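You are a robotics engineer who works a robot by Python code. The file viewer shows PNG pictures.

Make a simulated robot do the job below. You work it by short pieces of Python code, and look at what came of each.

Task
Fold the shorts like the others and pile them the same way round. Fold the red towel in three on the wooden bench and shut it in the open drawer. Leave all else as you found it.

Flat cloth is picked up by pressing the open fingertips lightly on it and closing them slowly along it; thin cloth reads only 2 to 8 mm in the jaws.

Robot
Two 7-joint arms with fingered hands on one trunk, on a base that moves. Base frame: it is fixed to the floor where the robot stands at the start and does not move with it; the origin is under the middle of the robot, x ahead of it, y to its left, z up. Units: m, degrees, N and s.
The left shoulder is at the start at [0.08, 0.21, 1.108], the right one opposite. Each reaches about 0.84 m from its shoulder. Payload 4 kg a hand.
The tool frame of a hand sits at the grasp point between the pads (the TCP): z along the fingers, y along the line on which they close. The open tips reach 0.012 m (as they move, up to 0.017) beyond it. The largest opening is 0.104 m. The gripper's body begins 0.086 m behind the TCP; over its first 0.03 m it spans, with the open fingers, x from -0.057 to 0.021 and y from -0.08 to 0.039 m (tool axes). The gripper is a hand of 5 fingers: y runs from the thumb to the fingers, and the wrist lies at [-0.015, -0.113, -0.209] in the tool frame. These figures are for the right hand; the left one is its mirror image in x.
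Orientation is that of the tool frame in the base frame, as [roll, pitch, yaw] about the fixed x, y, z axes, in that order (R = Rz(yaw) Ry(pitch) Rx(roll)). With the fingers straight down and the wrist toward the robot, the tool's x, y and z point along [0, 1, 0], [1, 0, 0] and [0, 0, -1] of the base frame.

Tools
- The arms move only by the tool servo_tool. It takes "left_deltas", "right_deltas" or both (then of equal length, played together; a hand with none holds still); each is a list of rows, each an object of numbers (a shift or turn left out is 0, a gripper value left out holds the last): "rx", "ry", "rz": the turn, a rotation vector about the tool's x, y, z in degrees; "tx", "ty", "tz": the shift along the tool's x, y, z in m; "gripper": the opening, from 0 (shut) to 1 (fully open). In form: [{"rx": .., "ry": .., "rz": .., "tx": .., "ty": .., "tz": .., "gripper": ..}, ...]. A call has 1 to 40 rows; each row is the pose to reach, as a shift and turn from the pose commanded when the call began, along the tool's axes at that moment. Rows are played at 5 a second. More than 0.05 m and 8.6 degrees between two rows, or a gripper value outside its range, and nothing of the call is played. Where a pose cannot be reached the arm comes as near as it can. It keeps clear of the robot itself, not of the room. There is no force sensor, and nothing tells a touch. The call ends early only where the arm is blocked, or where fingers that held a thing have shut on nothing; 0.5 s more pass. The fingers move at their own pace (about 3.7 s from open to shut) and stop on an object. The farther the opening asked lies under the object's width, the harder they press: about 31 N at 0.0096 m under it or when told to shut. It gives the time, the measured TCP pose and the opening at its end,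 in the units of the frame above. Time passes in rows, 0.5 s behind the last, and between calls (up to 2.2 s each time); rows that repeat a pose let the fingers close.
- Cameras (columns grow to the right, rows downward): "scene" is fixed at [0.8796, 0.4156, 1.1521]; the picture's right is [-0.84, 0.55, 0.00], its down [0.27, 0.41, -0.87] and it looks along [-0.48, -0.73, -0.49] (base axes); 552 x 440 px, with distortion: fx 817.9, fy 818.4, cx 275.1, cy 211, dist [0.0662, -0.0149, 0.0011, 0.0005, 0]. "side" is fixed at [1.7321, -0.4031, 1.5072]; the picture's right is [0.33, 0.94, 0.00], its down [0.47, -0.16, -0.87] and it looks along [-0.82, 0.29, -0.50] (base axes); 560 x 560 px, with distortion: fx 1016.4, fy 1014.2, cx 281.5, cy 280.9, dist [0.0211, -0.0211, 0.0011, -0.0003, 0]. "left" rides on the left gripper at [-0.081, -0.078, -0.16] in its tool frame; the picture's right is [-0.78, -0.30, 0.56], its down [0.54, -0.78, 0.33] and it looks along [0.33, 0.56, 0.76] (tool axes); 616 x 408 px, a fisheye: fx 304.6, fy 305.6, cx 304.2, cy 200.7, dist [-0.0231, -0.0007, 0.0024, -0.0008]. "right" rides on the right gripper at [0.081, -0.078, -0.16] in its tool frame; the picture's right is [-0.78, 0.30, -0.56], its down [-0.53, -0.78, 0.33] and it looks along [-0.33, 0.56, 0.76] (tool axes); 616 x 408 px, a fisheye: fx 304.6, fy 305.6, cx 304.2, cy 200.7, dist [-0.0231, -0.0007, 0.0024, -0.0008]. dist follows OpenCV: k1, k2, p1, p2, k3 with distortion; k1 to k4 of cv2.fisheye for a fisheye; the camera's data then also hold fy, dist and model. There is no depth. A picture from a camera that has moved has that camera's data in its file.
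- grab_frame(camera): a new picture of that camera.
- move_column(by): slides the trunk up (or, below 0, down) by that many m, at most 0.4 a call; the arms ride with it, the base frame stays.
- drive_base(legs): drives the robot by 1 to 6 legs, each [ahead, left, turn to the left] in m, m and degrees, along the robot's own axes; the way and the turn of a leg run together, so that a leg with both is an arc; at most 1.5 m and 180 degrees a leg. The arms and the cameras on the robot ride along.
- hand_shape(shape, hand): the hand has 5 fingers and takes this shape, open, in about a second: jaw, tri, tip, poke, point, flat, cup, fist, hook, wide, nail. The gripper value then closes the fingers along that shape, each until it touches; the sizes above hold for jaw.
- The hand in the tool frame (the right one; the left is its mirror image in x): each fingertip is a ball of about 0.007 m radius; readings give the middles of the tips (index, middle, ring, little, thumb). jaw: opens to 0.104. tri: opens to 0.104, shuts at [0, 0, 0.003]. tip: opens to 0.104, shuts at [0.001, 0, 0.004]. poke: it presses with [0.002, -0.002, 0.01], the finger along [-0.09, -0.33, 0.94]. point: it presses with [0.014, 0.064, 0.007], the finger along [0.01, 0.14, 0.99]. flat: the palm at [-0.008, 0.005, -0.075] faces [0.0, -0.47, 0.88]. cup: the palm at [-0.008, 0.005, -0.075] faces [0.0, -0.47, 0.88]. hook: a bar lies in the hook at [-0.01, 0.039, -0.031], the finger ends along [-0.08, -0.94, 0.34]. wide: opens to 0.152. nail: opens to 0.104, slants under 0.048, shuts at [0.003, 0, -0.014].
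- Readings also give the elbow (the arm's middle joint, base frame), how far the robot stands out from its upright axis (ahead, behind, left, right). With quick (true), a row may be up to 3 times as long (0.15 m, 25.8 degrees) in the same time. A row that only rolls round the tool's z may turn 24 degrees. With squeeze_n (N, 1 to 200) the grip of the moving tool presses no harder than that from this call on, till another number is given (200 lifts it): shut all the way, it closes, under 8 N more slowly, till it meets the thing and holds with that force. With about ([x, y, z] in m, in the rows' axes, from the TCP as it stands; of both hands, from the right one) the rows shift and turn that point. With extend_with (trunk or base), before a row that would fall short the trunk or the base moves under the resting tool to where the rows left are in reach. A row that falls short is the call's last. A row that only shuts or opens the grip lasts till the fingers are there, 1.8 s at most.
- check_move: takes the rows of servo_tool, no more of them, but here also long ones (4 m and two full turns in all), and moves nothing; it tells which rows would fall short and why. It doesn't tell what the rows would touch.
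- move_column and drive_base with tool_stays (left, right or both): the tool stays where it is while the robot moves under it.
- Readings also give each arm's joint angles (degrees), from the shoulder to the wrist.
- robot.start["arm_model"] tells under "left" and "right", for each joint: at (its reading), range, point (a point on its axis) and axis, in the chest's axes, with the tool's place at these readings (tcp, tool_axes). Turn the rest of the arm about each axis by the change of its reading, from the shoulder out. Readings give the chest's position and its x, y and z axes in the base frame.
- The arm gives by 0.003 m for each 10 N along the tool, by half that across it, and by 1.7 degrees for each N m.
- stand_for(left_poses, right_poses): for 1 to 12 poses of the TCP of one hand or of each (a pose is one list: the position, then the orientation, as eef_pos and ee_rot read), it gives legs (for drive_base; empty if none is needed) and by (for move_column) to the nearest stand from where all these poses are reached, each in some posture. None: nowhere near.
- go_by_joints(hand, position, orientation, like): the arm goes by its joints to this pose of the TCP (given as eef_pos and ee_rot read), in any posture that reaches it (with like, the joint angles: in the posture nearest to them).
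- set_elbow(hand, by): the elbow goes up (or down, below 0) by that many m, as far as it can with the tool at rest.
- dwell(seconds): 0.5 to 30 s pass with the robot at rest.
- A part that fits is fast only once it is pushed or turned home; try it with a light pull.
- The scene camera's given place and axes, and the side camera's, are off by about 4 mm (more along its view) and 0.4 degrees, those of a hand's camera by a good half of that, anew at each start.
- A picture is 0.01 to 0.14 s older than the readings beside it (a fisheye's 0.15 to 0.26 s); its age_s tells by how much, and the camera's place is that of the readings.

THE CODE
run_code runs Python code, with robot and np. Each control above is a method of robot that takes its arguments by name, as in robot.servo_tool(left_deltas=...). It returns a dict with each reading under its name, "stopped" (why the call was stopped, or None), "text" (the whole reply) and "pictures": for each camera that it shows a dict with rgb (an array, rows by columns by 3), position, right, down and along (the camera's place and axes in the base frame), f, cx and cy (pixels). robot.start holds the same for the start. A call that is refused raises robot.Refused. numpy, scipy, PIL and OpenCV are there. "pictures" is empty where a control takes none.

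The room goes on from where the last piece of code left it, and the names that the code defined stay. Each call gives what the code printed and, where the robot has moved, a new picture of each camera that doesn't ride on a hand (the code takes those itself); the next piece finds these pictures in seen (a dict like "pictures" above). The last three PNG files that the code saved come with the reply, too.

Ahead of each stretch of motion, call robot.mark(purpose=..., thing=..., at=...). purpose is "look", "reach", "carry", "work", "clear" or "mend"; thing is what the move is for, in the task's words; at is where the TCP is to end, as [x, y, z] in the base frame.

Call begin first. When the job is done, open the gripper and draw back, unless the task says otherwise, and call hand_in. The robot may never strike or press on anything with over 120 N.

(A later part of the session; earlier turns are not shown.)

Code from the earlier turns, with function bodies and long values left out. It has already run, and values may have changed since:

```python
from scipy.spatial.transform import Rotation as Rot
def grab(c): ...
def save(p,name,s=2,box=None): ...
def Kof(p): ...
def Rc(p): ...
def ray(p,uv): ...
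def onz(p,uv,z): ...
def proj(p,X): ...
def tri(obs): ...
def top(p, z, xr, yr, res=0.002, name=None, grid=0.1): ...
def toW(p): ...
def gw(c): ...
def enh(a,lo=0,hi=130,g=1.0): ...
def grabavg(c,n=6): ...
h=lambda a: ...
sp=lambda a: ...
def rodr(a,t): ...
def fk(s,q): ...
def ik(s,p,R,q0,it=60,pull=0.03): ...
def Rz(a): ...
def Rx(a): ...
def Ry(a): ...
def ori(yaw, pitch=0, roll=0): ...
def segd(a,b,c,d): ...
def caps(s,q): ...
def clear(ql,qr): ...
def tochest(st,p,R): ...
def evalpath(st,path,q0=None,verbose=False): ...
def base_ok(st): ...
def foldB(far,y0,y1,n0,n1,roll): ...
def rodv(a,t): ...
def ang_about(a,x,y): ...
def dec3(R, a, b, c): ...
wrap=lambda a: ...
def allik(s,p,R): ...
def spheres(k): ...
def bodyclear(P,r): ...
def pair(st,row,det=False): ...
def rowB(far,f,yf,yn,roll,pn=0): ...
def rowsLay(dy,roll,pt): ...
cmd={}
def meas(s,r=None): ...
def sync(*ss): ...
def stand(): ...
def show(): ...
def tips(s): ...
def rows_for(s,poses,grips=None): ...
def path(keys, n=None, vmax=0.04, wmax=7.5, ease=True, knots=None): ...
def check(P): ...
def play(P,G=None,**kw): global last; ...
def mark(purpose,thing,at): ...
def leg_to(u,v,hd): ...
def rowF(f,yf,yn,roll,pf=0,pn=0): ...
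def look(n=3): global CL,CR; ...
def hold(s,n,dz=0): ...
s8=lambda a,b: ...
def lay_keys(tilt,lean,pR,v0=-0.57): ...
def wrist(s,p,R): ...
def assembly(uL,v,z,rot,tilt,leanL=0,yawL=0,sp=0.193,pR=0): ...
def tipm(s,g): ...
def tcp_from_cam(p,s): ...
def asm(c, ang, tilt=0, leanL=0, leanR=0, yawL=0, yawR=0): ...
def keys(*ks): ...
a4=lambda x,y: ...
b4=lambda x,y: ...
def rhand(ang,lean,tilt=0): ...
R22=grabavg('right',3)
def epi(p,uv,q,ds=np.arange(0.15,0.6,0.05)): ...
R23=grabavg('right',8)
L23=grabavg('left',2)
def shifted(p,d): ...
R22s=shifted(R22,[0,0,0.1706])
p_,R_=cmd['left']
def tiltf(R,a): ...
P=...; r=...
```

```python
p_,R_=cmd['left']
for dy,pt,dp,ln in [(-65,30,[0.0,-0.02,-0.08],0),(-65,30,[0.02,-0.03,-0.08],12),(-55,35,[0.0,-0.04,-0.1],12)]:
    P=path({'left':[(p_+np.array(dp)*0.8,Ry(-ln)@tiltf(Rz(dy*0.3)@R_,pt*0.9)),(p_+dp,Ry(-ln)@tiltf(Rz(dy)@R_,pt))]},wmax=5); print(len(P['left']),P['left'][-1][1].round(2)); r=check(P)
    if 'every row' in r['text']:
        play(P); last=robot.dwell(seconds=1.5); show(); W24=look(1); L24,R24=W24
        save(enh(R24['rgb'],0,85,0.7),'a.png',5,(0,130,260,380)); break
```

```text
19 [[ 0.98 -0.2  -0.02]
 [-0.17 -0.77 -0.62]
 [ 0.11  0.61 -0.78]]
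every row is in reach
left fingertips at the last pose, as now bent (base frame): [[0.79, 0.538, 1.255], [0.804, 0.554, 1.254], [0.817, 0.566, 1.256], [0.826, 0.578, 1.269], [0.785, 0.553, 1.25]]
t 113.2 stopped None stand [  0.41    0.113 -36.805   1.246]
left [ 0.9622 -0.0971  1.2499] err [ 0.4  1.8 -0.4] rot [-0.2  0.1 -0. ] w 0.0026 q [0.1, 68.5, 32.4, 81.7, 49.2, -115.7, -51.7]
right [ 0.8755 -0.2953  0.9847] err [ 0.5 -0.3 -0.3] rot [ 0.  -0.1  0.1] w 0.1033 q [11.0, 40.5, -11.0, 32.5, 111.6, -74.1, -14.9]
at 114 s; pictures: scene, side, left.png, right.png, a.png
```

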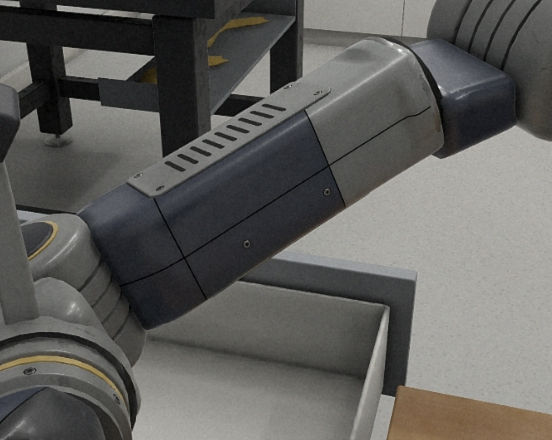

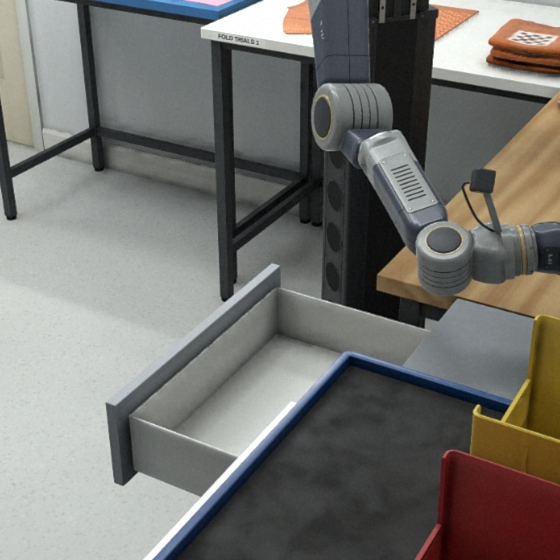

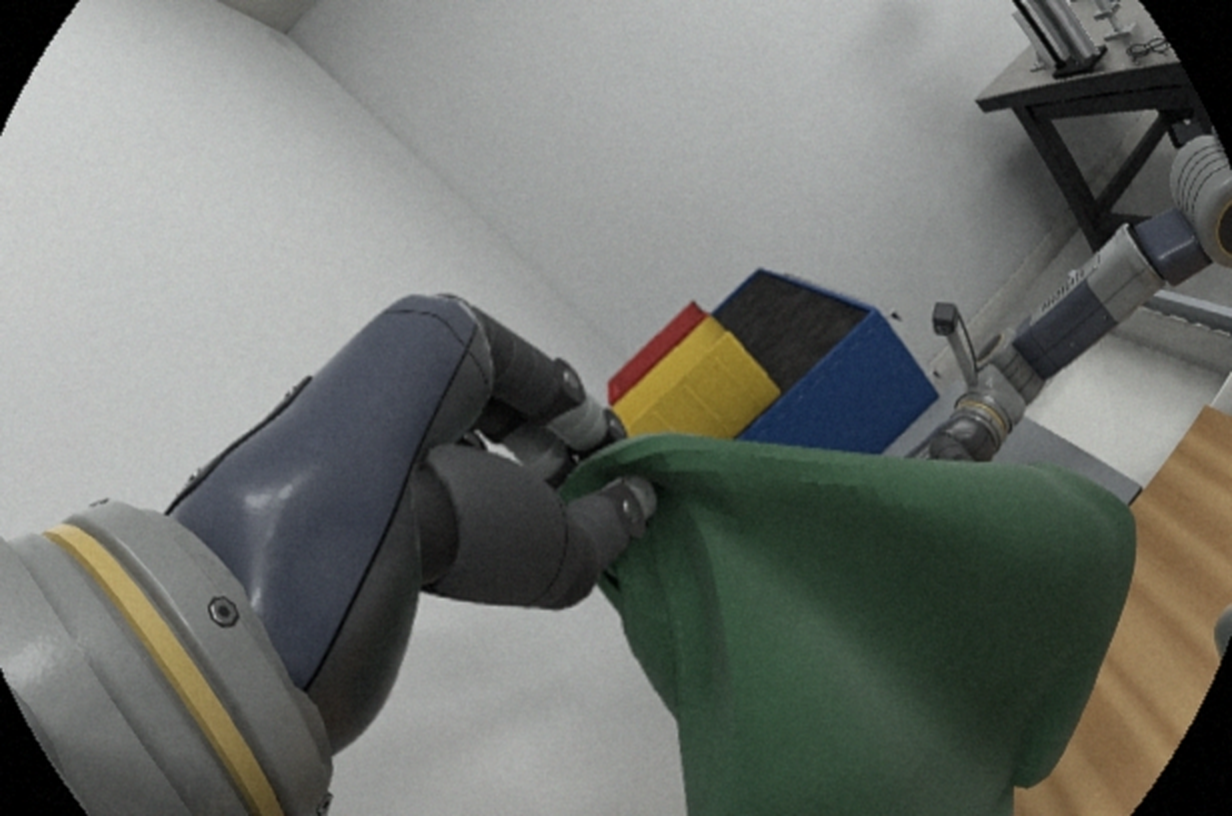

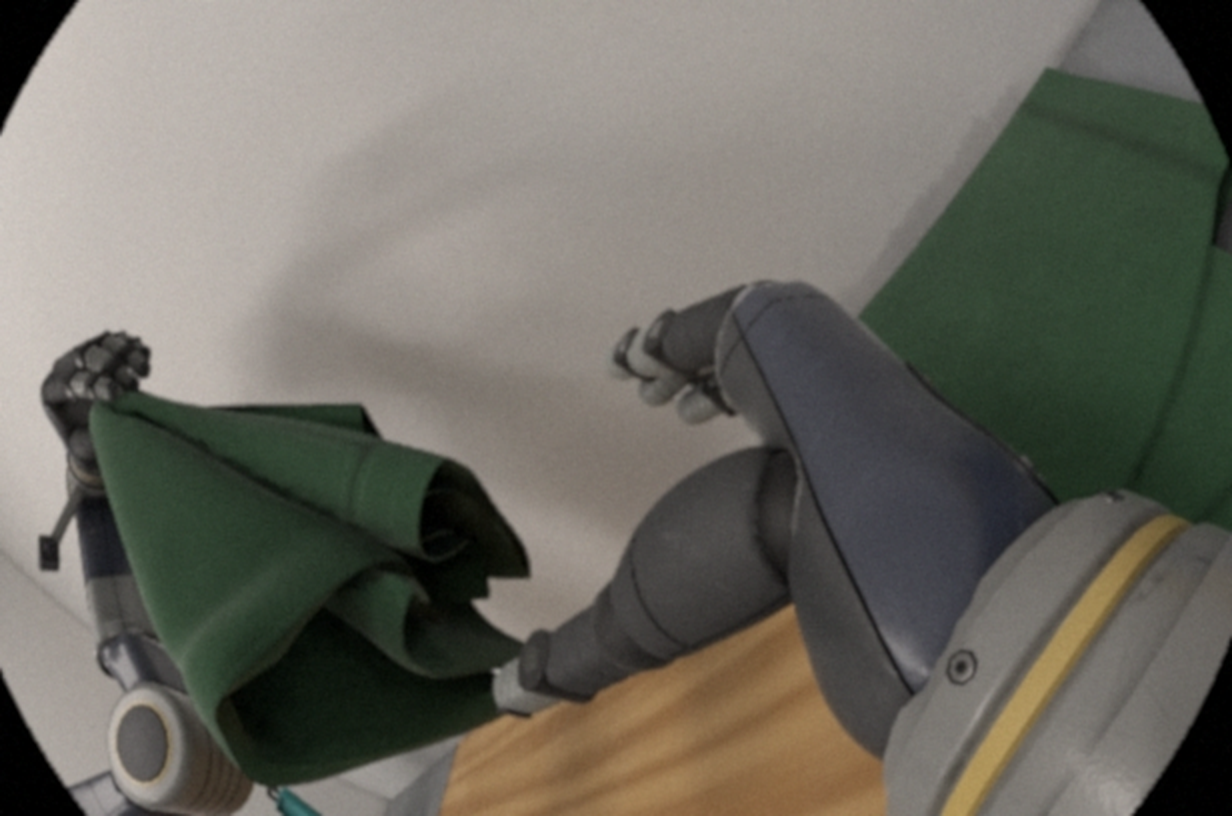

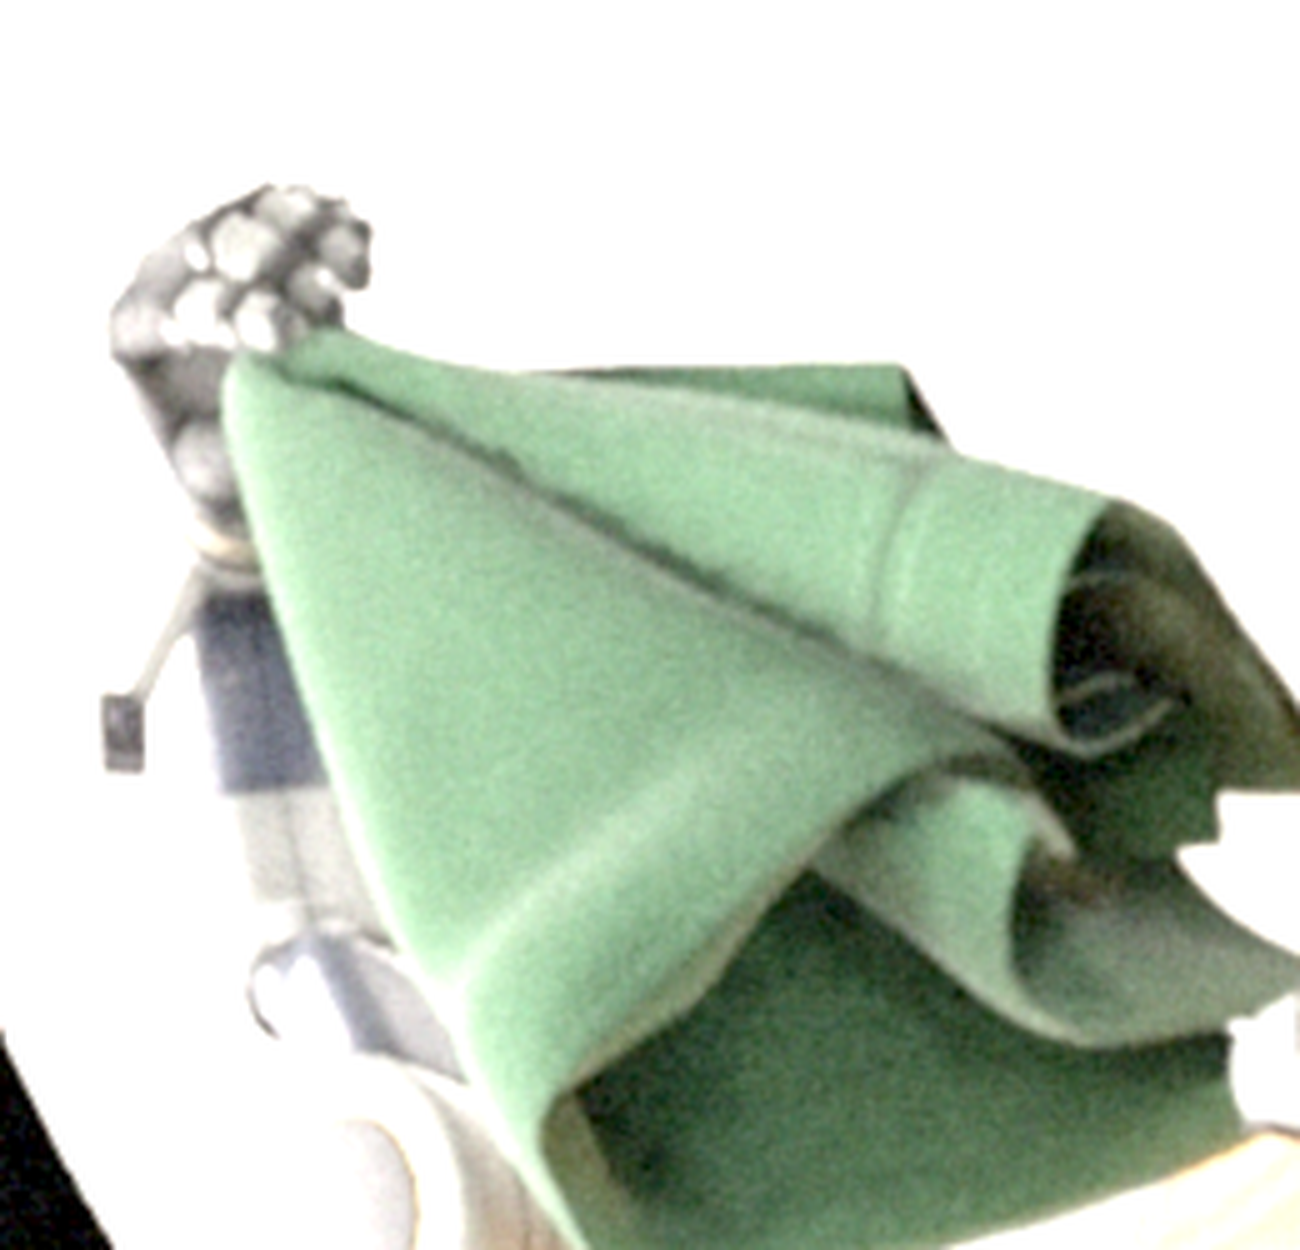

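```python
R24=grabavg('right',8)
save(enh(R24['rgb'],0,80,0.6),'a.png',10,(150,195,280,345))
pin=meas('left')[0]; print(pin,R24['position'])
def at_dist(p,uv,c,r):
    d=ray(p,uv)[0];o=p['position']-c;b=d@o;D=b*b-(o@o-r*r)
    return [(p['position']+d*(-b+s*np.sqrt(max(D,0)))).round(3) for s in(-1,1)]
for n,uv in [('band top',(441,459)),('band mid',(421,510)),('band low',(428,556)),('inner',(450,532)),('corner',(466,543)),('line',(352,490))]:
    print(n,[at_dist(R24,h(uv),pin,r_)[0] for r_ in (0.22,0.25,0.28)])
```

```text
[ 0.96215766 -0.09706099  1.2499    ] [ 0.73494771 -0.42045221  1.0375    ]
band top [array([ 1.016, -0.152,  1.039]), array([ 0.936, -0.229,  1.039]), array([ 0.895, -0.268,  1.039])]
band mid [array([ 0.972, -0.15 ,  1.037]), array([ 0.912, -0.218,  1.037]), array([ 0.877, -0.258,  1.037])]
band low [array([ 0.97 , -0.116,  1.02 ]), array([ 0.911, -0.192,  1.024]), array([ 0.873, -0.242,  1.027])]
inner [array([ 0.982, -0.133,  1.014]), array([ 0.934, -0.189,  1.019]), array([ 0.887, -0.243,  1.023])]
corner [array([ 0.975, -0.138,  1.003]), array([ 0.975, -0.138,  1.003]), array([ 0.894, -0.233,  1.015])]
line [array([ 0.91 , -0.21 ,  1.068]), array([ 0.882, -0.243,  1.063]), array([ 0.857, -0.273,  1.059])]
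at 114 s; pictures: a.png
```

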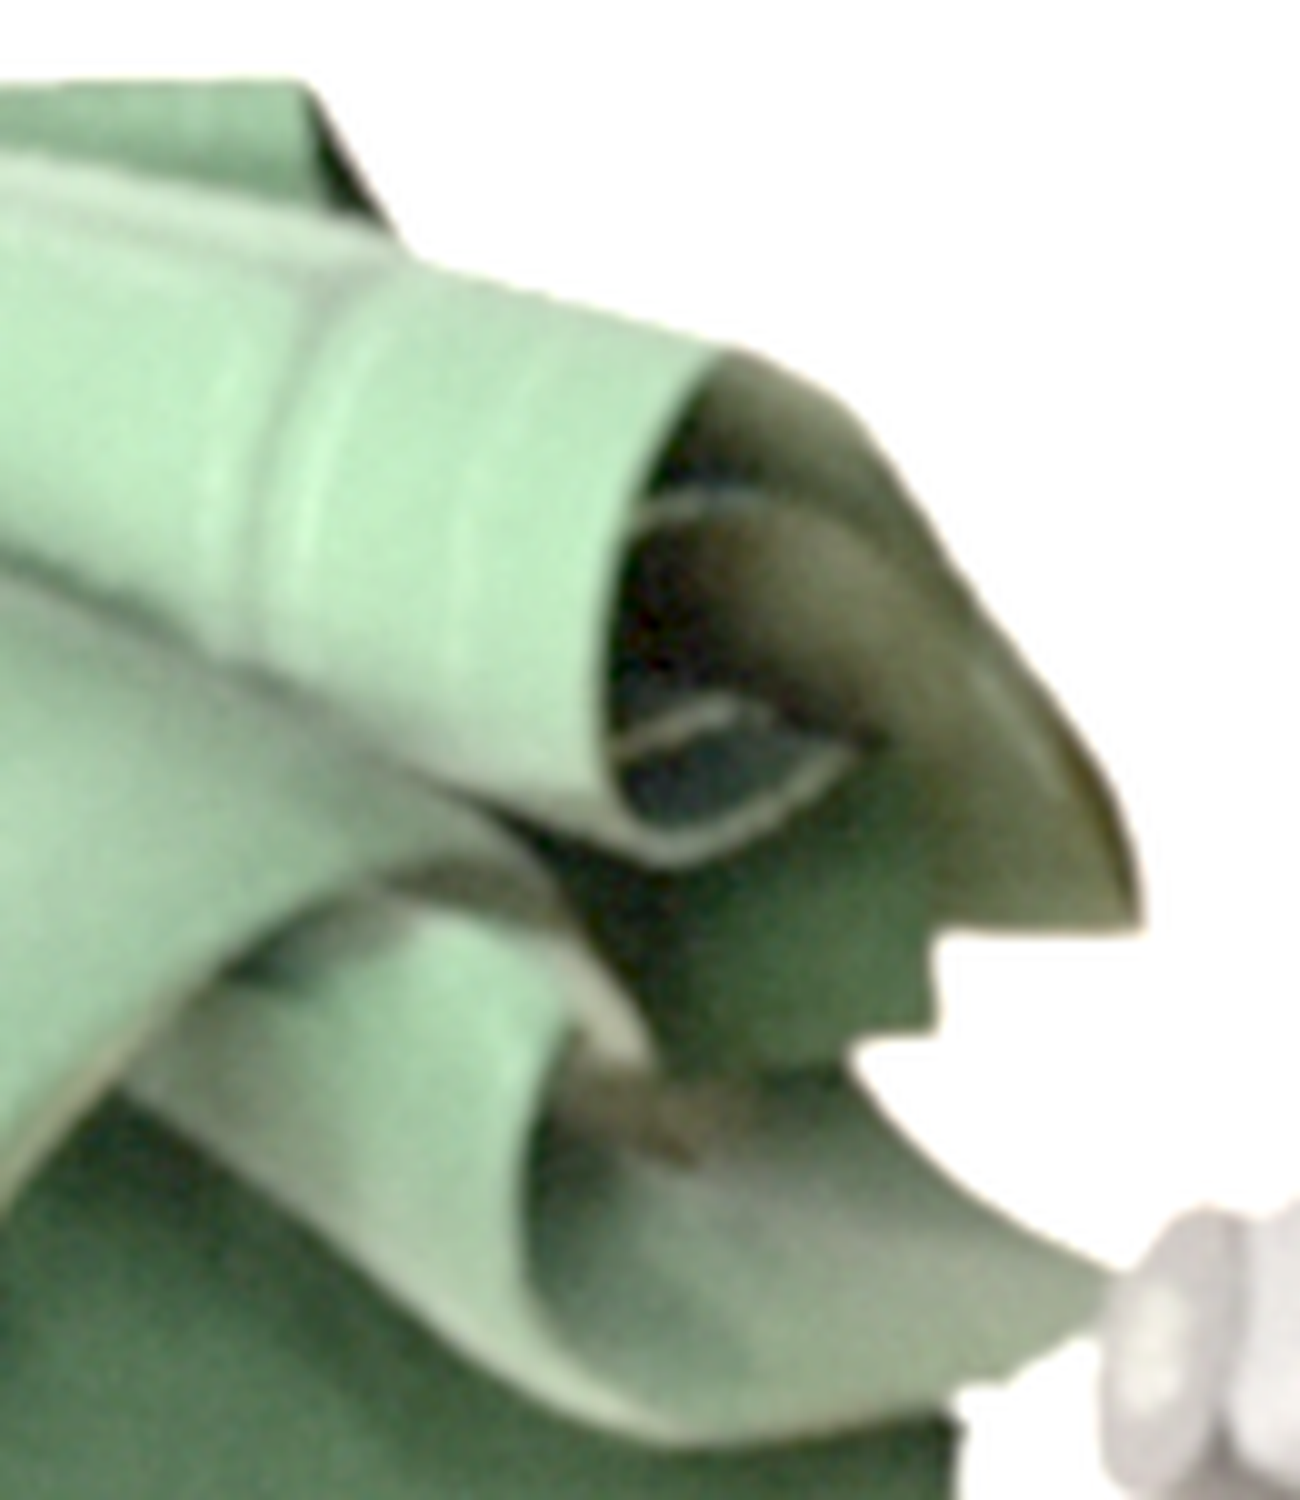

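```python
Rn=rhand(84,56); N0=np.array([0.93,-0.235,1.05]); pre=N0-0.085*Rn[:,2]; print(pre)
mark('mend','the shorts',N0)
P=path({'right':[([0.895,-0.32,1.04],rhand(75,78)),(pre,Rn)]}); print(len(P['right'])); r=check(P)
if 'every row' in r['text']:
    play(P); show(); W25=look(4); L25,R25=W25
    save(enh(R25['rgb'],0,100,0.7),'a.png',5,(60,170,320,408))
```

```text
[ 0.92263407 -0.30508216  1.0975314 ]
9
every row is in reach
right fingertips at the last pose, as now bent (base frame): [[0.942, 0.412, 1.101], [0.947, 0.405, 1.086], [0.954, 0.394, 1.075], [0.967, 0.372, 1.073], [0.847, 0.34, 1.097]]
t 116.7 stopped None stand [  0.41    0.113 -36.805   1.246]
left [ 0.9621 -0.0971  1.2499] err [ 0.3  1.8 -0.4] rot [-0.2  0.1 -0. ] w 0.0026 q [0.1, 68.5, 32.4, 81.8, 49.2, -115.8, -51.7]
right [ 0.922  -0.3045  1.0968] err [-0.6  0.5 -0.7] rot [ 0.1 -0.1 -0.2] w 0.1033 q [9.7, 72.8, -27.3, 28.9, 87.6, -80.6, -7.7]
at 118 s; pictures: scene, side, left.png, right.png, a.png
```

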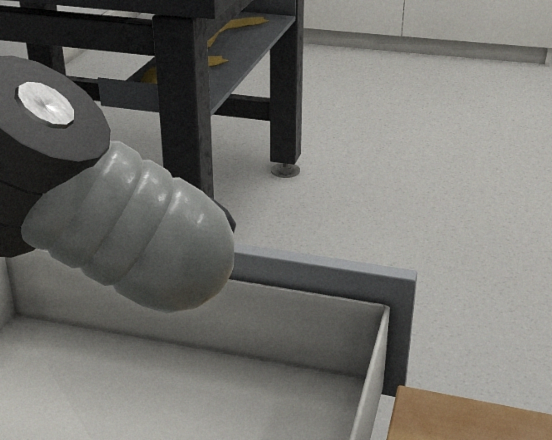

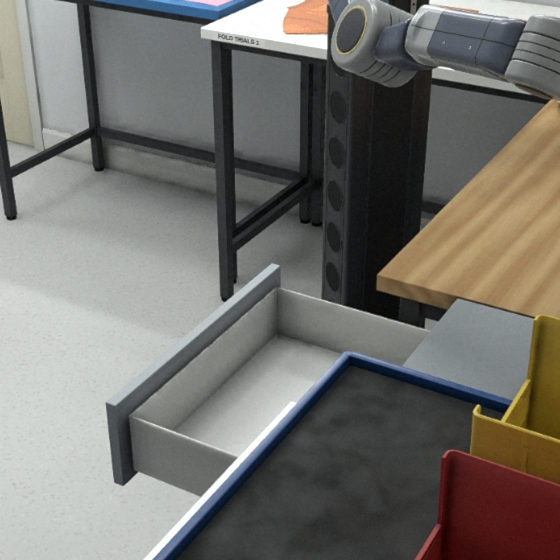

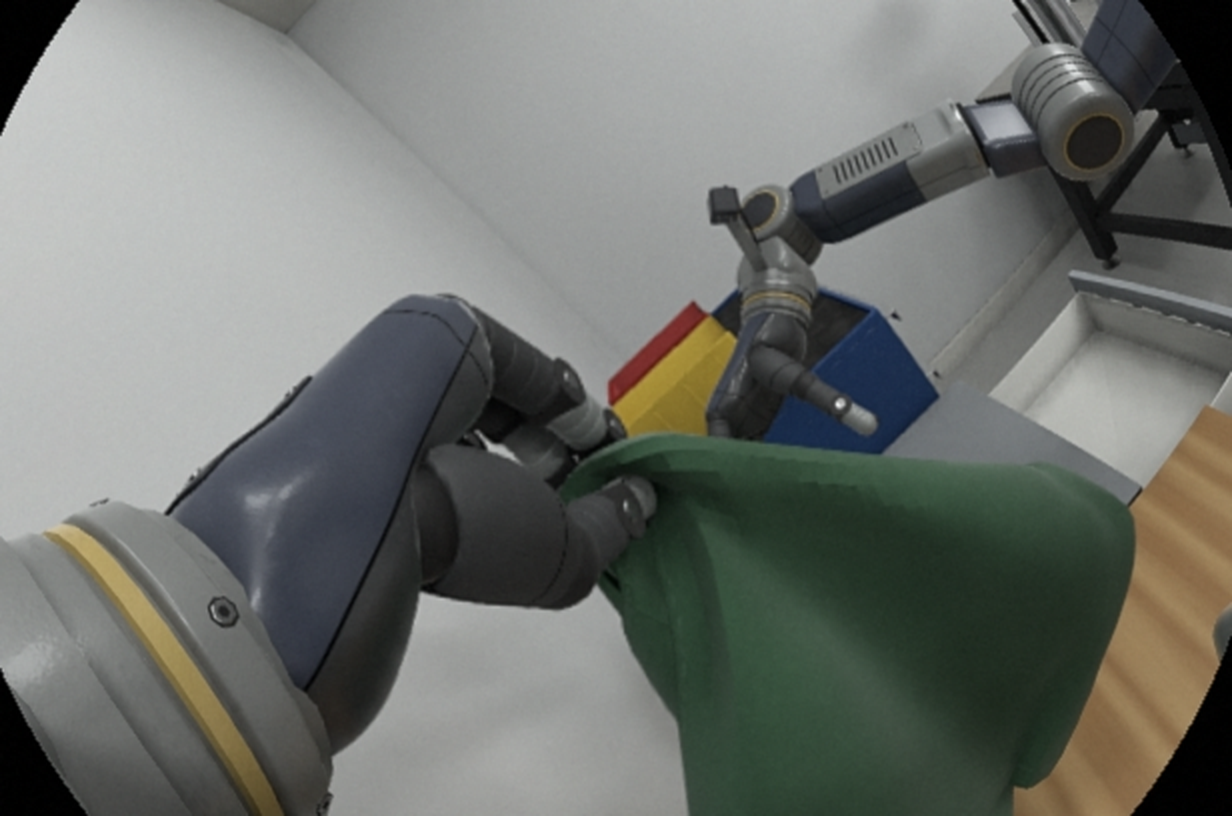

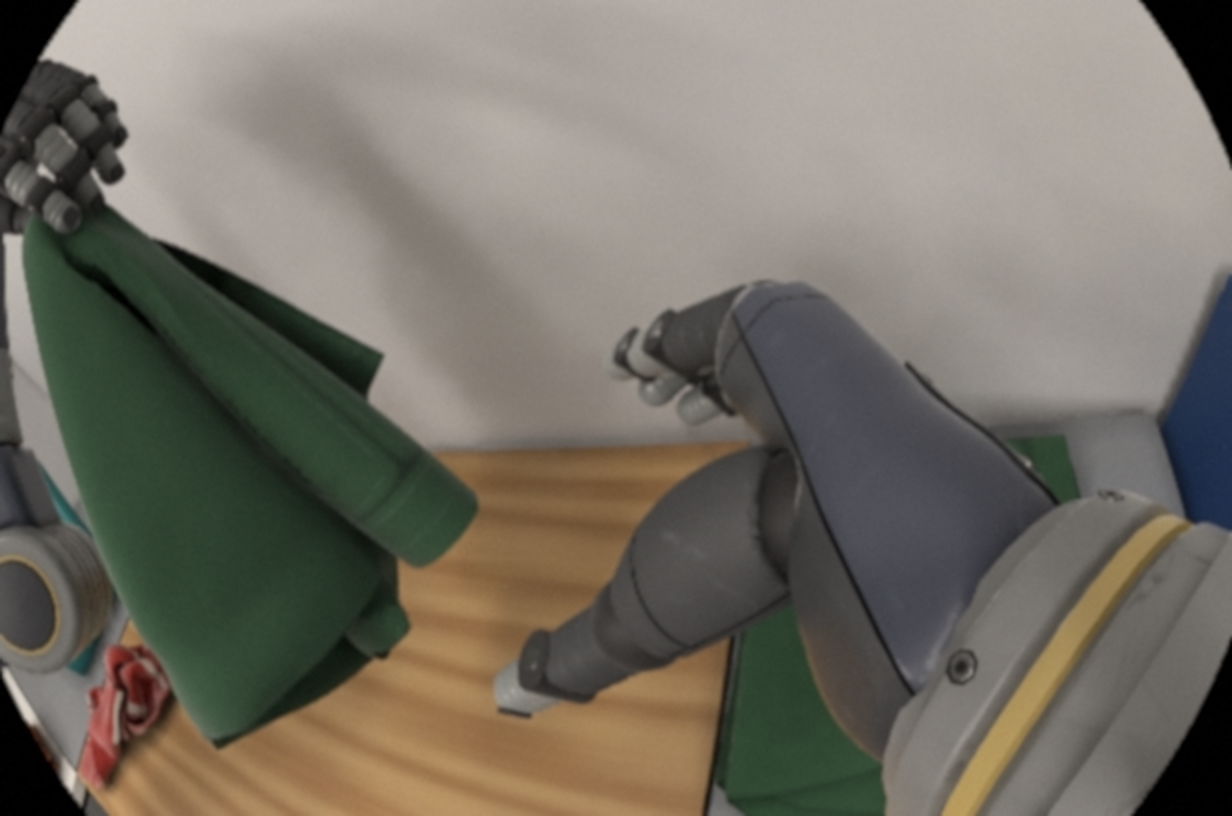

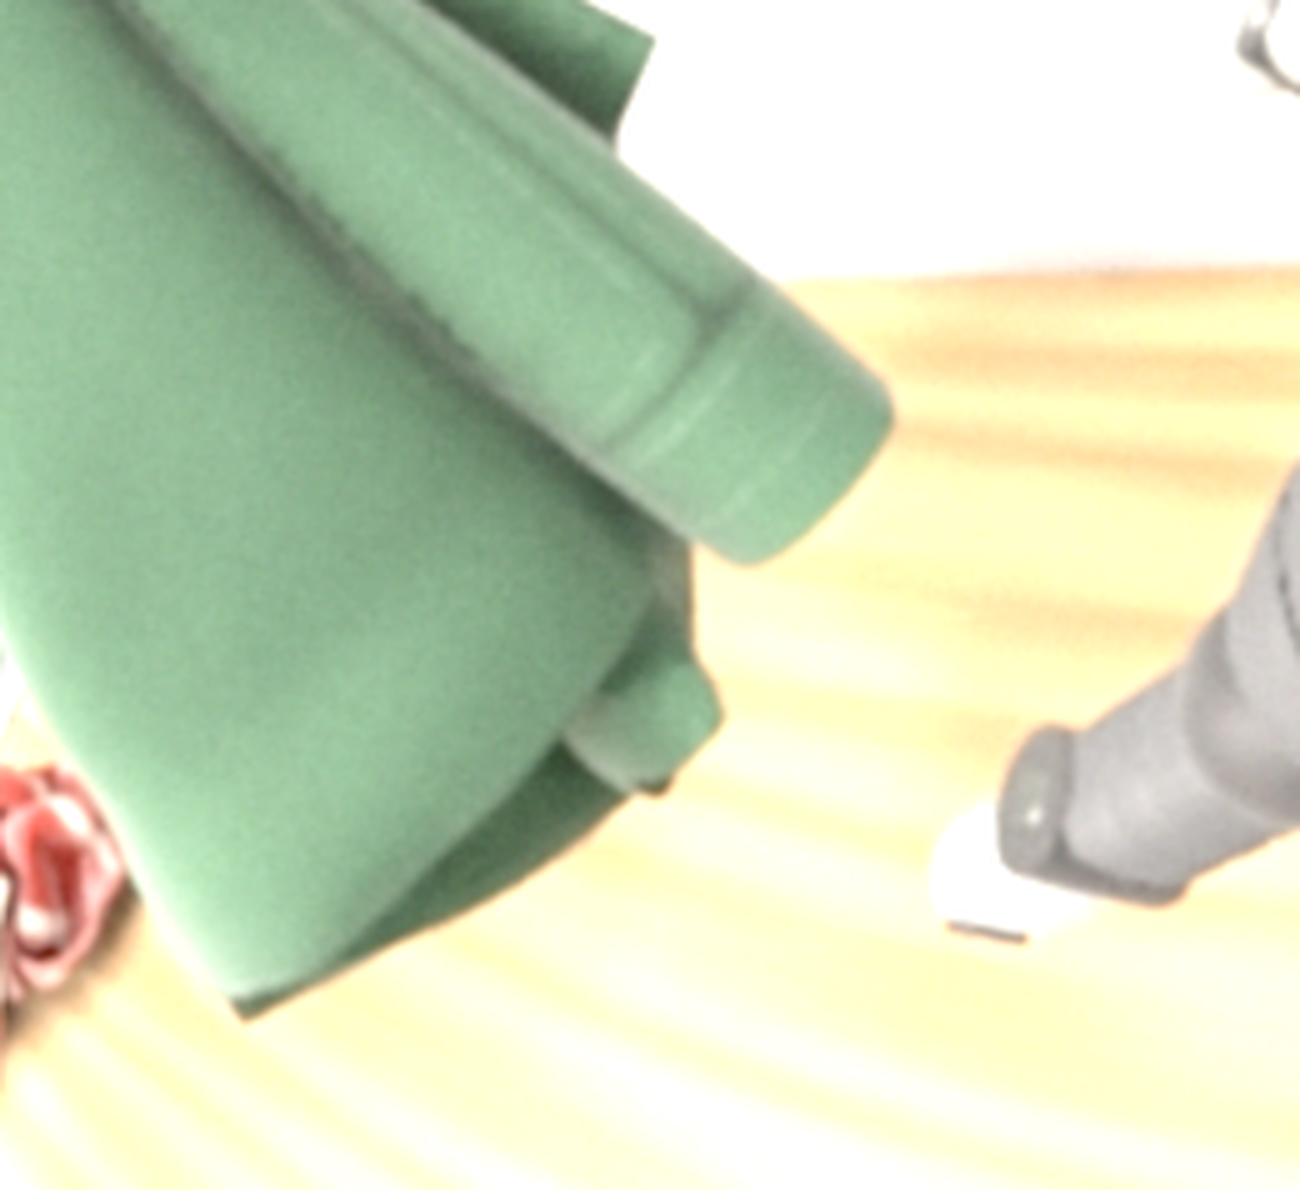

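```python
c10=lambda x,y:(150+x/10-.45,195+y/10-.45); c5=lambda x,y:(60+x/5-.4,170+y/5-.4)
for n,a,b in [('seam x band line',(335,280),(705,325)),('edge at seam',(705,365),(865,465)),('edge near',(605,700),(750,562)),('bandline near',(255,600),(610,455)),('hem inner',(305,85),(653,40))]:
    X,e=tri([(R24,c10(*a)),(R25,c5(*b))]); print(n,X,e,round(np.linalg.norm(X-pin),3))
```

```text
seam x band line [ 0.9553 -0.1907  1.0774] [0.0015, 0.0015] 0.196
edge at seam [ 0.9491 -0.2089  1.0392] [0.0033, 0.0033] 0.239
edge near [ 0.928  -0.1829  1.0332] [0.0024, 0.0024] 0.236
bandline near [ 0.9301 -0.1705  1.0695] [0.0006, 0.0006] 0.197
hem inner [ 1.0106 -0.1623  1.0992] [0.0007, 0.0007] 0.171
at 118 s; pictures: none, as the robot has not moved
```

```python
Rn=rhand(93,62); N0=np.array([0.951,-0.178,1.052])
P=path({'right':[(N0-0.06*Rn[:,2],Rn),(N0,Rn)]},vmax=0.025); print(len(P['right'])); r=check(P)
if 'every row' in r['text']:
    play(P,{'right':0.68}); show(); W26=look(2)
```

```text
8
every row is in reach
right fingertips at the last pose, as now bent (base frame): [[0.874, 0.533, 1.056], [0.879, 0.528, 1.041], [0.887, 0.519, 1.028], [0.902, 0.5, 1.024], [0.791, 0.447, 1.051]]
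t 120.7 stopped None stand [  0.41    0.113 -36.805   1.247]
left [ 0.9624 -0.0968  1.2498] err [ 0.7  2.1 -0.5] rot [-0.2  0.1 -0. ] w 0.0026 q [0.1, 68.3, 32.4, 81.9, 49.2, -115.7, -51.8]
right [ 0.9506 -0.1786  1.0518] err [-0.4 -0.6 -0.2] rot [-0.1  0.3 -0.2] w 0.07 q [-1.8, 66.9, -28.1, 27.6, 92.4, -76.6, -10.4]
at 122 s; pictures: scene, side, left.png, right.png
```

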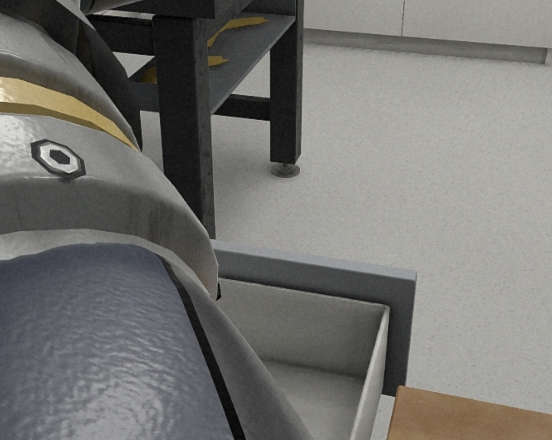

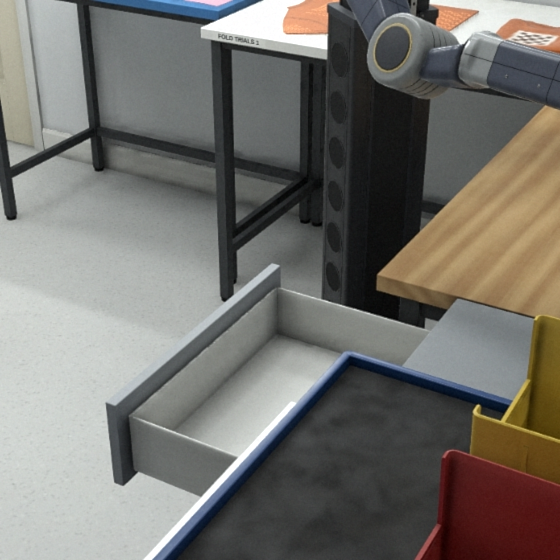

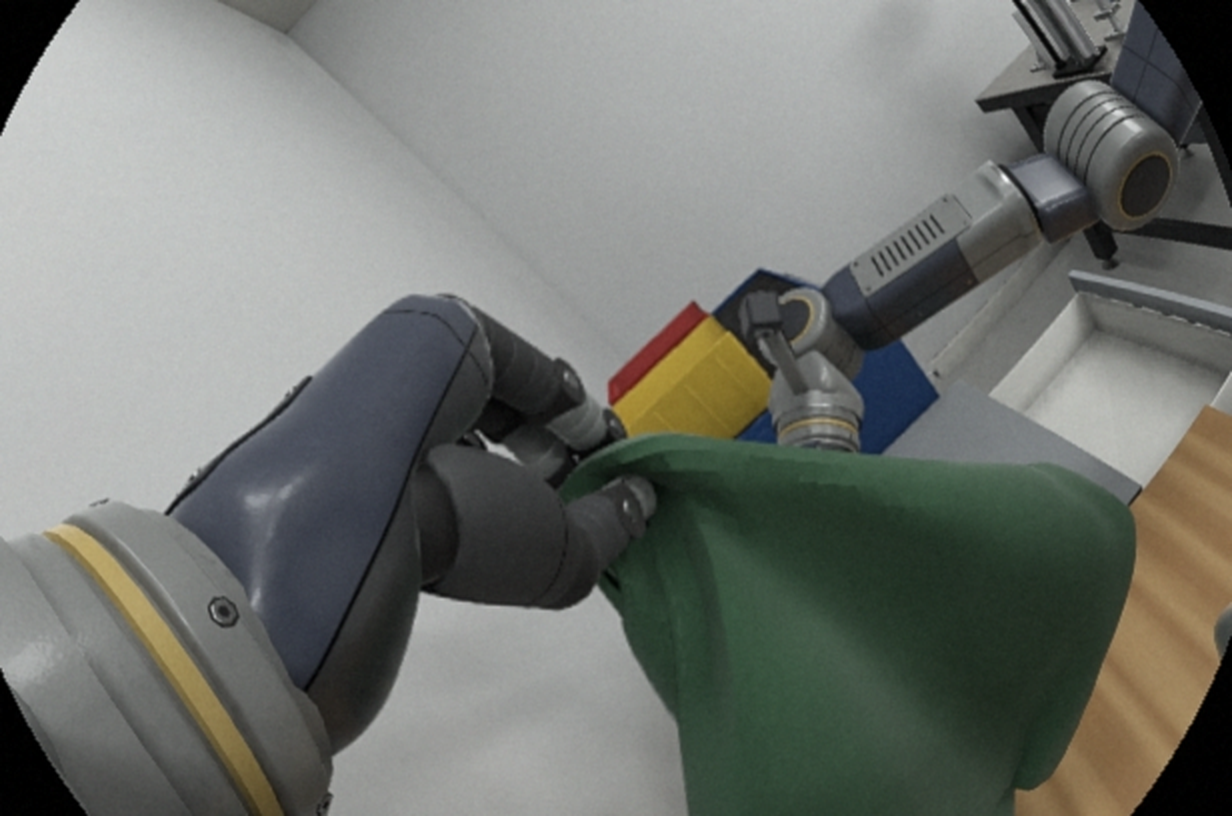

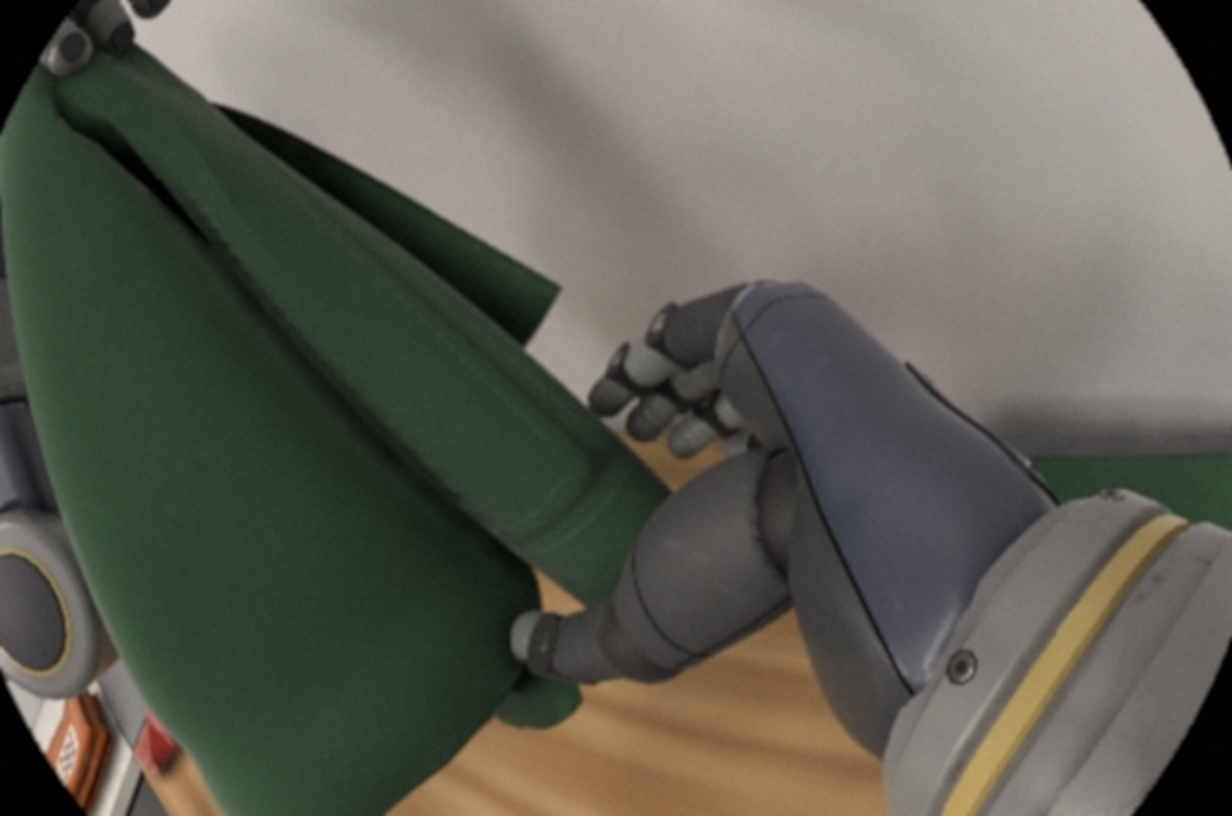

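```python
N1=N0+0.009*Rn[:,2]+[0,-0.002,-0.003]
g=list(np.linspace(0.68,0,10)[1:])+[0,0]
play({'right':[(N1,Rn)]*len(g)},{'right':g}); show(); print(last['right_fingertips']); W27=look(2)
```

```text
t 126.7 stopped None stand [  0.41    0.113 -36.805   1.247]
left [ 0.9624 -0.0968  1.2497] err [ 0.6  2.1 -0.6] rot [-0.2  0.1 -0. ] w 0.0026 q [0.1, 68.3, 32.5, 81.9, 49.2, -115.7, -51.8]
right [ 0.9501 -0.1726  1.0451] err [-0.5 -0.5  0.3] rot [ 0.1 -0.1  0.1] w 0.0102 q [-2.0, 65.6, -27.9, 28.6, 92.4, -75.9, -10.9]
[[0.0104, 0.0146, 0.0044], [-0.0102, 0.0133, 0.0037], [-0.0287, 0.0096, -0.0002], [-0.0433, 0.011, -0.0121], [0.0035, -0.0006, -0.0011]]
at 128 s; pictures: scene, side, left.png, right.png
```

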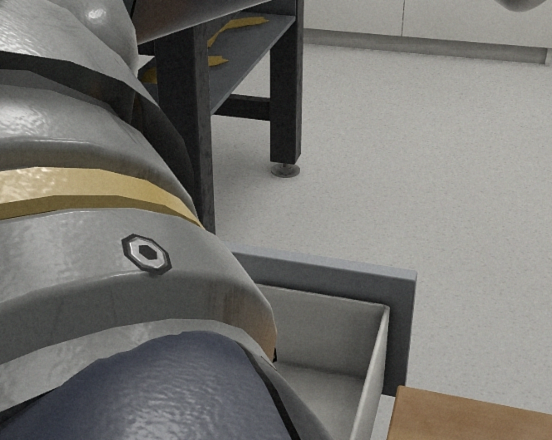

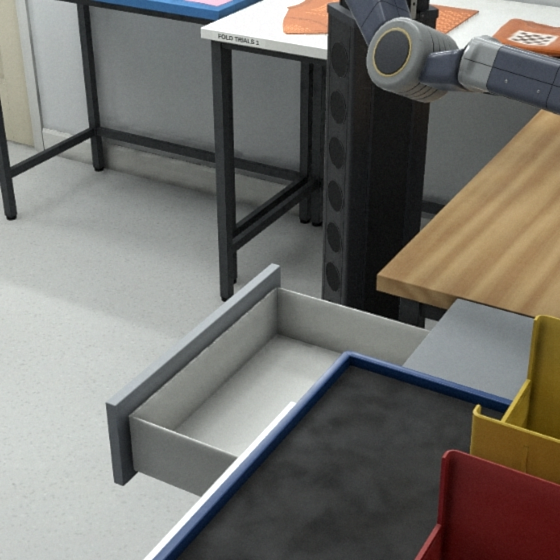

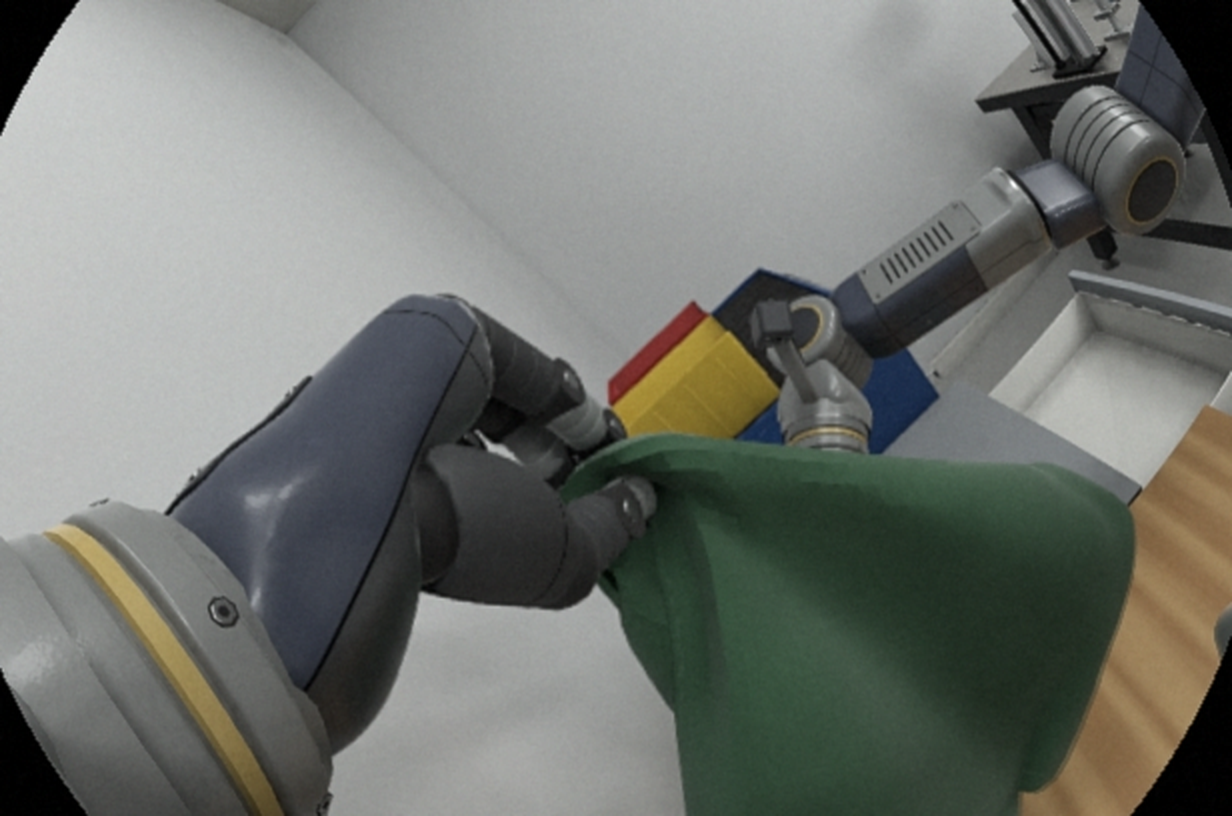

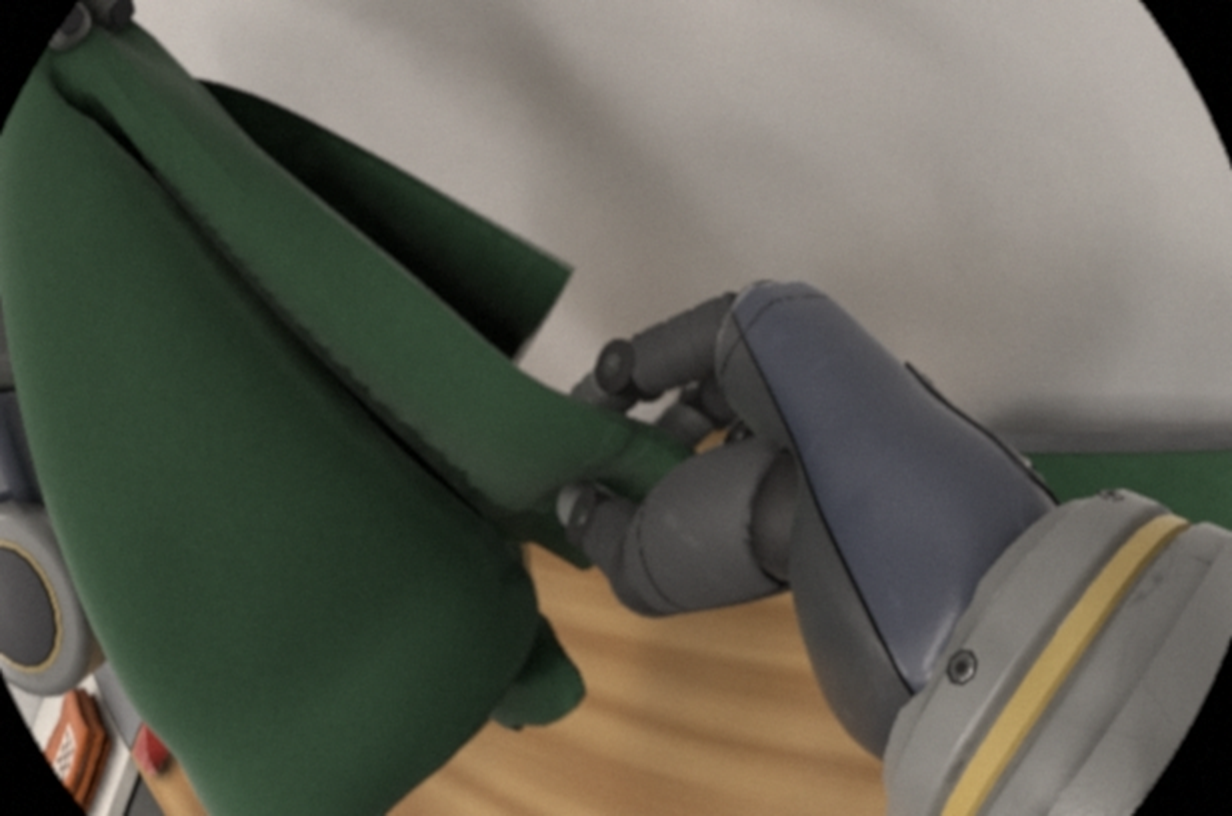

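```python
last=robot.move_column(by=0.10); sync(); 
pL,RL=cmd['left']; pR,RR=cmd['right']; DL=np.linalg.norm(pL-pR); print(pL,pR,DL)
def line(c,slope,hd=-92,D=DL-0.003):
    d=np.array([np.cos(np.radians(hd))*np.cos(np.radians(slope)),np.sin(np.radians(hd))*np.cos(np.radians(slope)),np.sin(np.radians(slope))])
    return np.array(c)-d*D/2,np.array(c)+d*D/2
ks=[]
for c,sl,ln in [([0.95,-0.125,1.25],-35,38),([0.945,-0.115,1.255],0,18),([0.94,-0.11,1.265],32,0)]:
    a,b=line(c,sl); ks.append({'left':(a,RL),'right':(b,rhand(88,ln))})
P=path(keys(*ks),vmax=0.02,wmax=5); print(len(P['left'])); r=check(P)
if 'every row' in r['text']:
    play(P); last=robot.dwell(seconds=1.0); show(); W28=look(1)
```

```text
[ 0.96263139 -0.09773596  1.349     ] [ 0.95041811 -0.17262278  1.1446    ] 0.2180288054363459
15
every row is in reach
left fingertips at the last pose, as now bent (base frame): [[0.727, 0.587, 1.214], [0.737, 0.604, 1.212], [0.75, 0.614, 1.215], [0.759, 0.626, 1.227], [0.72, 0.6, 1.21]]
right fingertips at the last pose, as now bent (base frame): [[0.844, 0.479, 1.316], [0.854, 0.459, 1.32], [0.859, 0.442, 1.323], [0.87, 0.431, 1.335], [0.839, 0.465, 1.323]]
t 136.3 stopped None stand [  0.41    0.113 -36.805   1.347]
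left [ 0.9429 -0.0181  1.2102] err [-0.3  0.8  2.2] rot [-0.4 -0.1 -0. ] w 0.003 q [31.3, 37.5, 0.9, 92.9, 80.7, -102.3, -57.7]
right [ 0.9366 -0.1981  1.3215] err [-0.2  3.  -0.5] rot [-0.2  0.3  0.2] w 0.0026 q [-2.0, 95.2, -51.8, 54.3, 59.6, -87.9, 14.0]
at 137 s; pictures: scene, side, left.png, right.png
```

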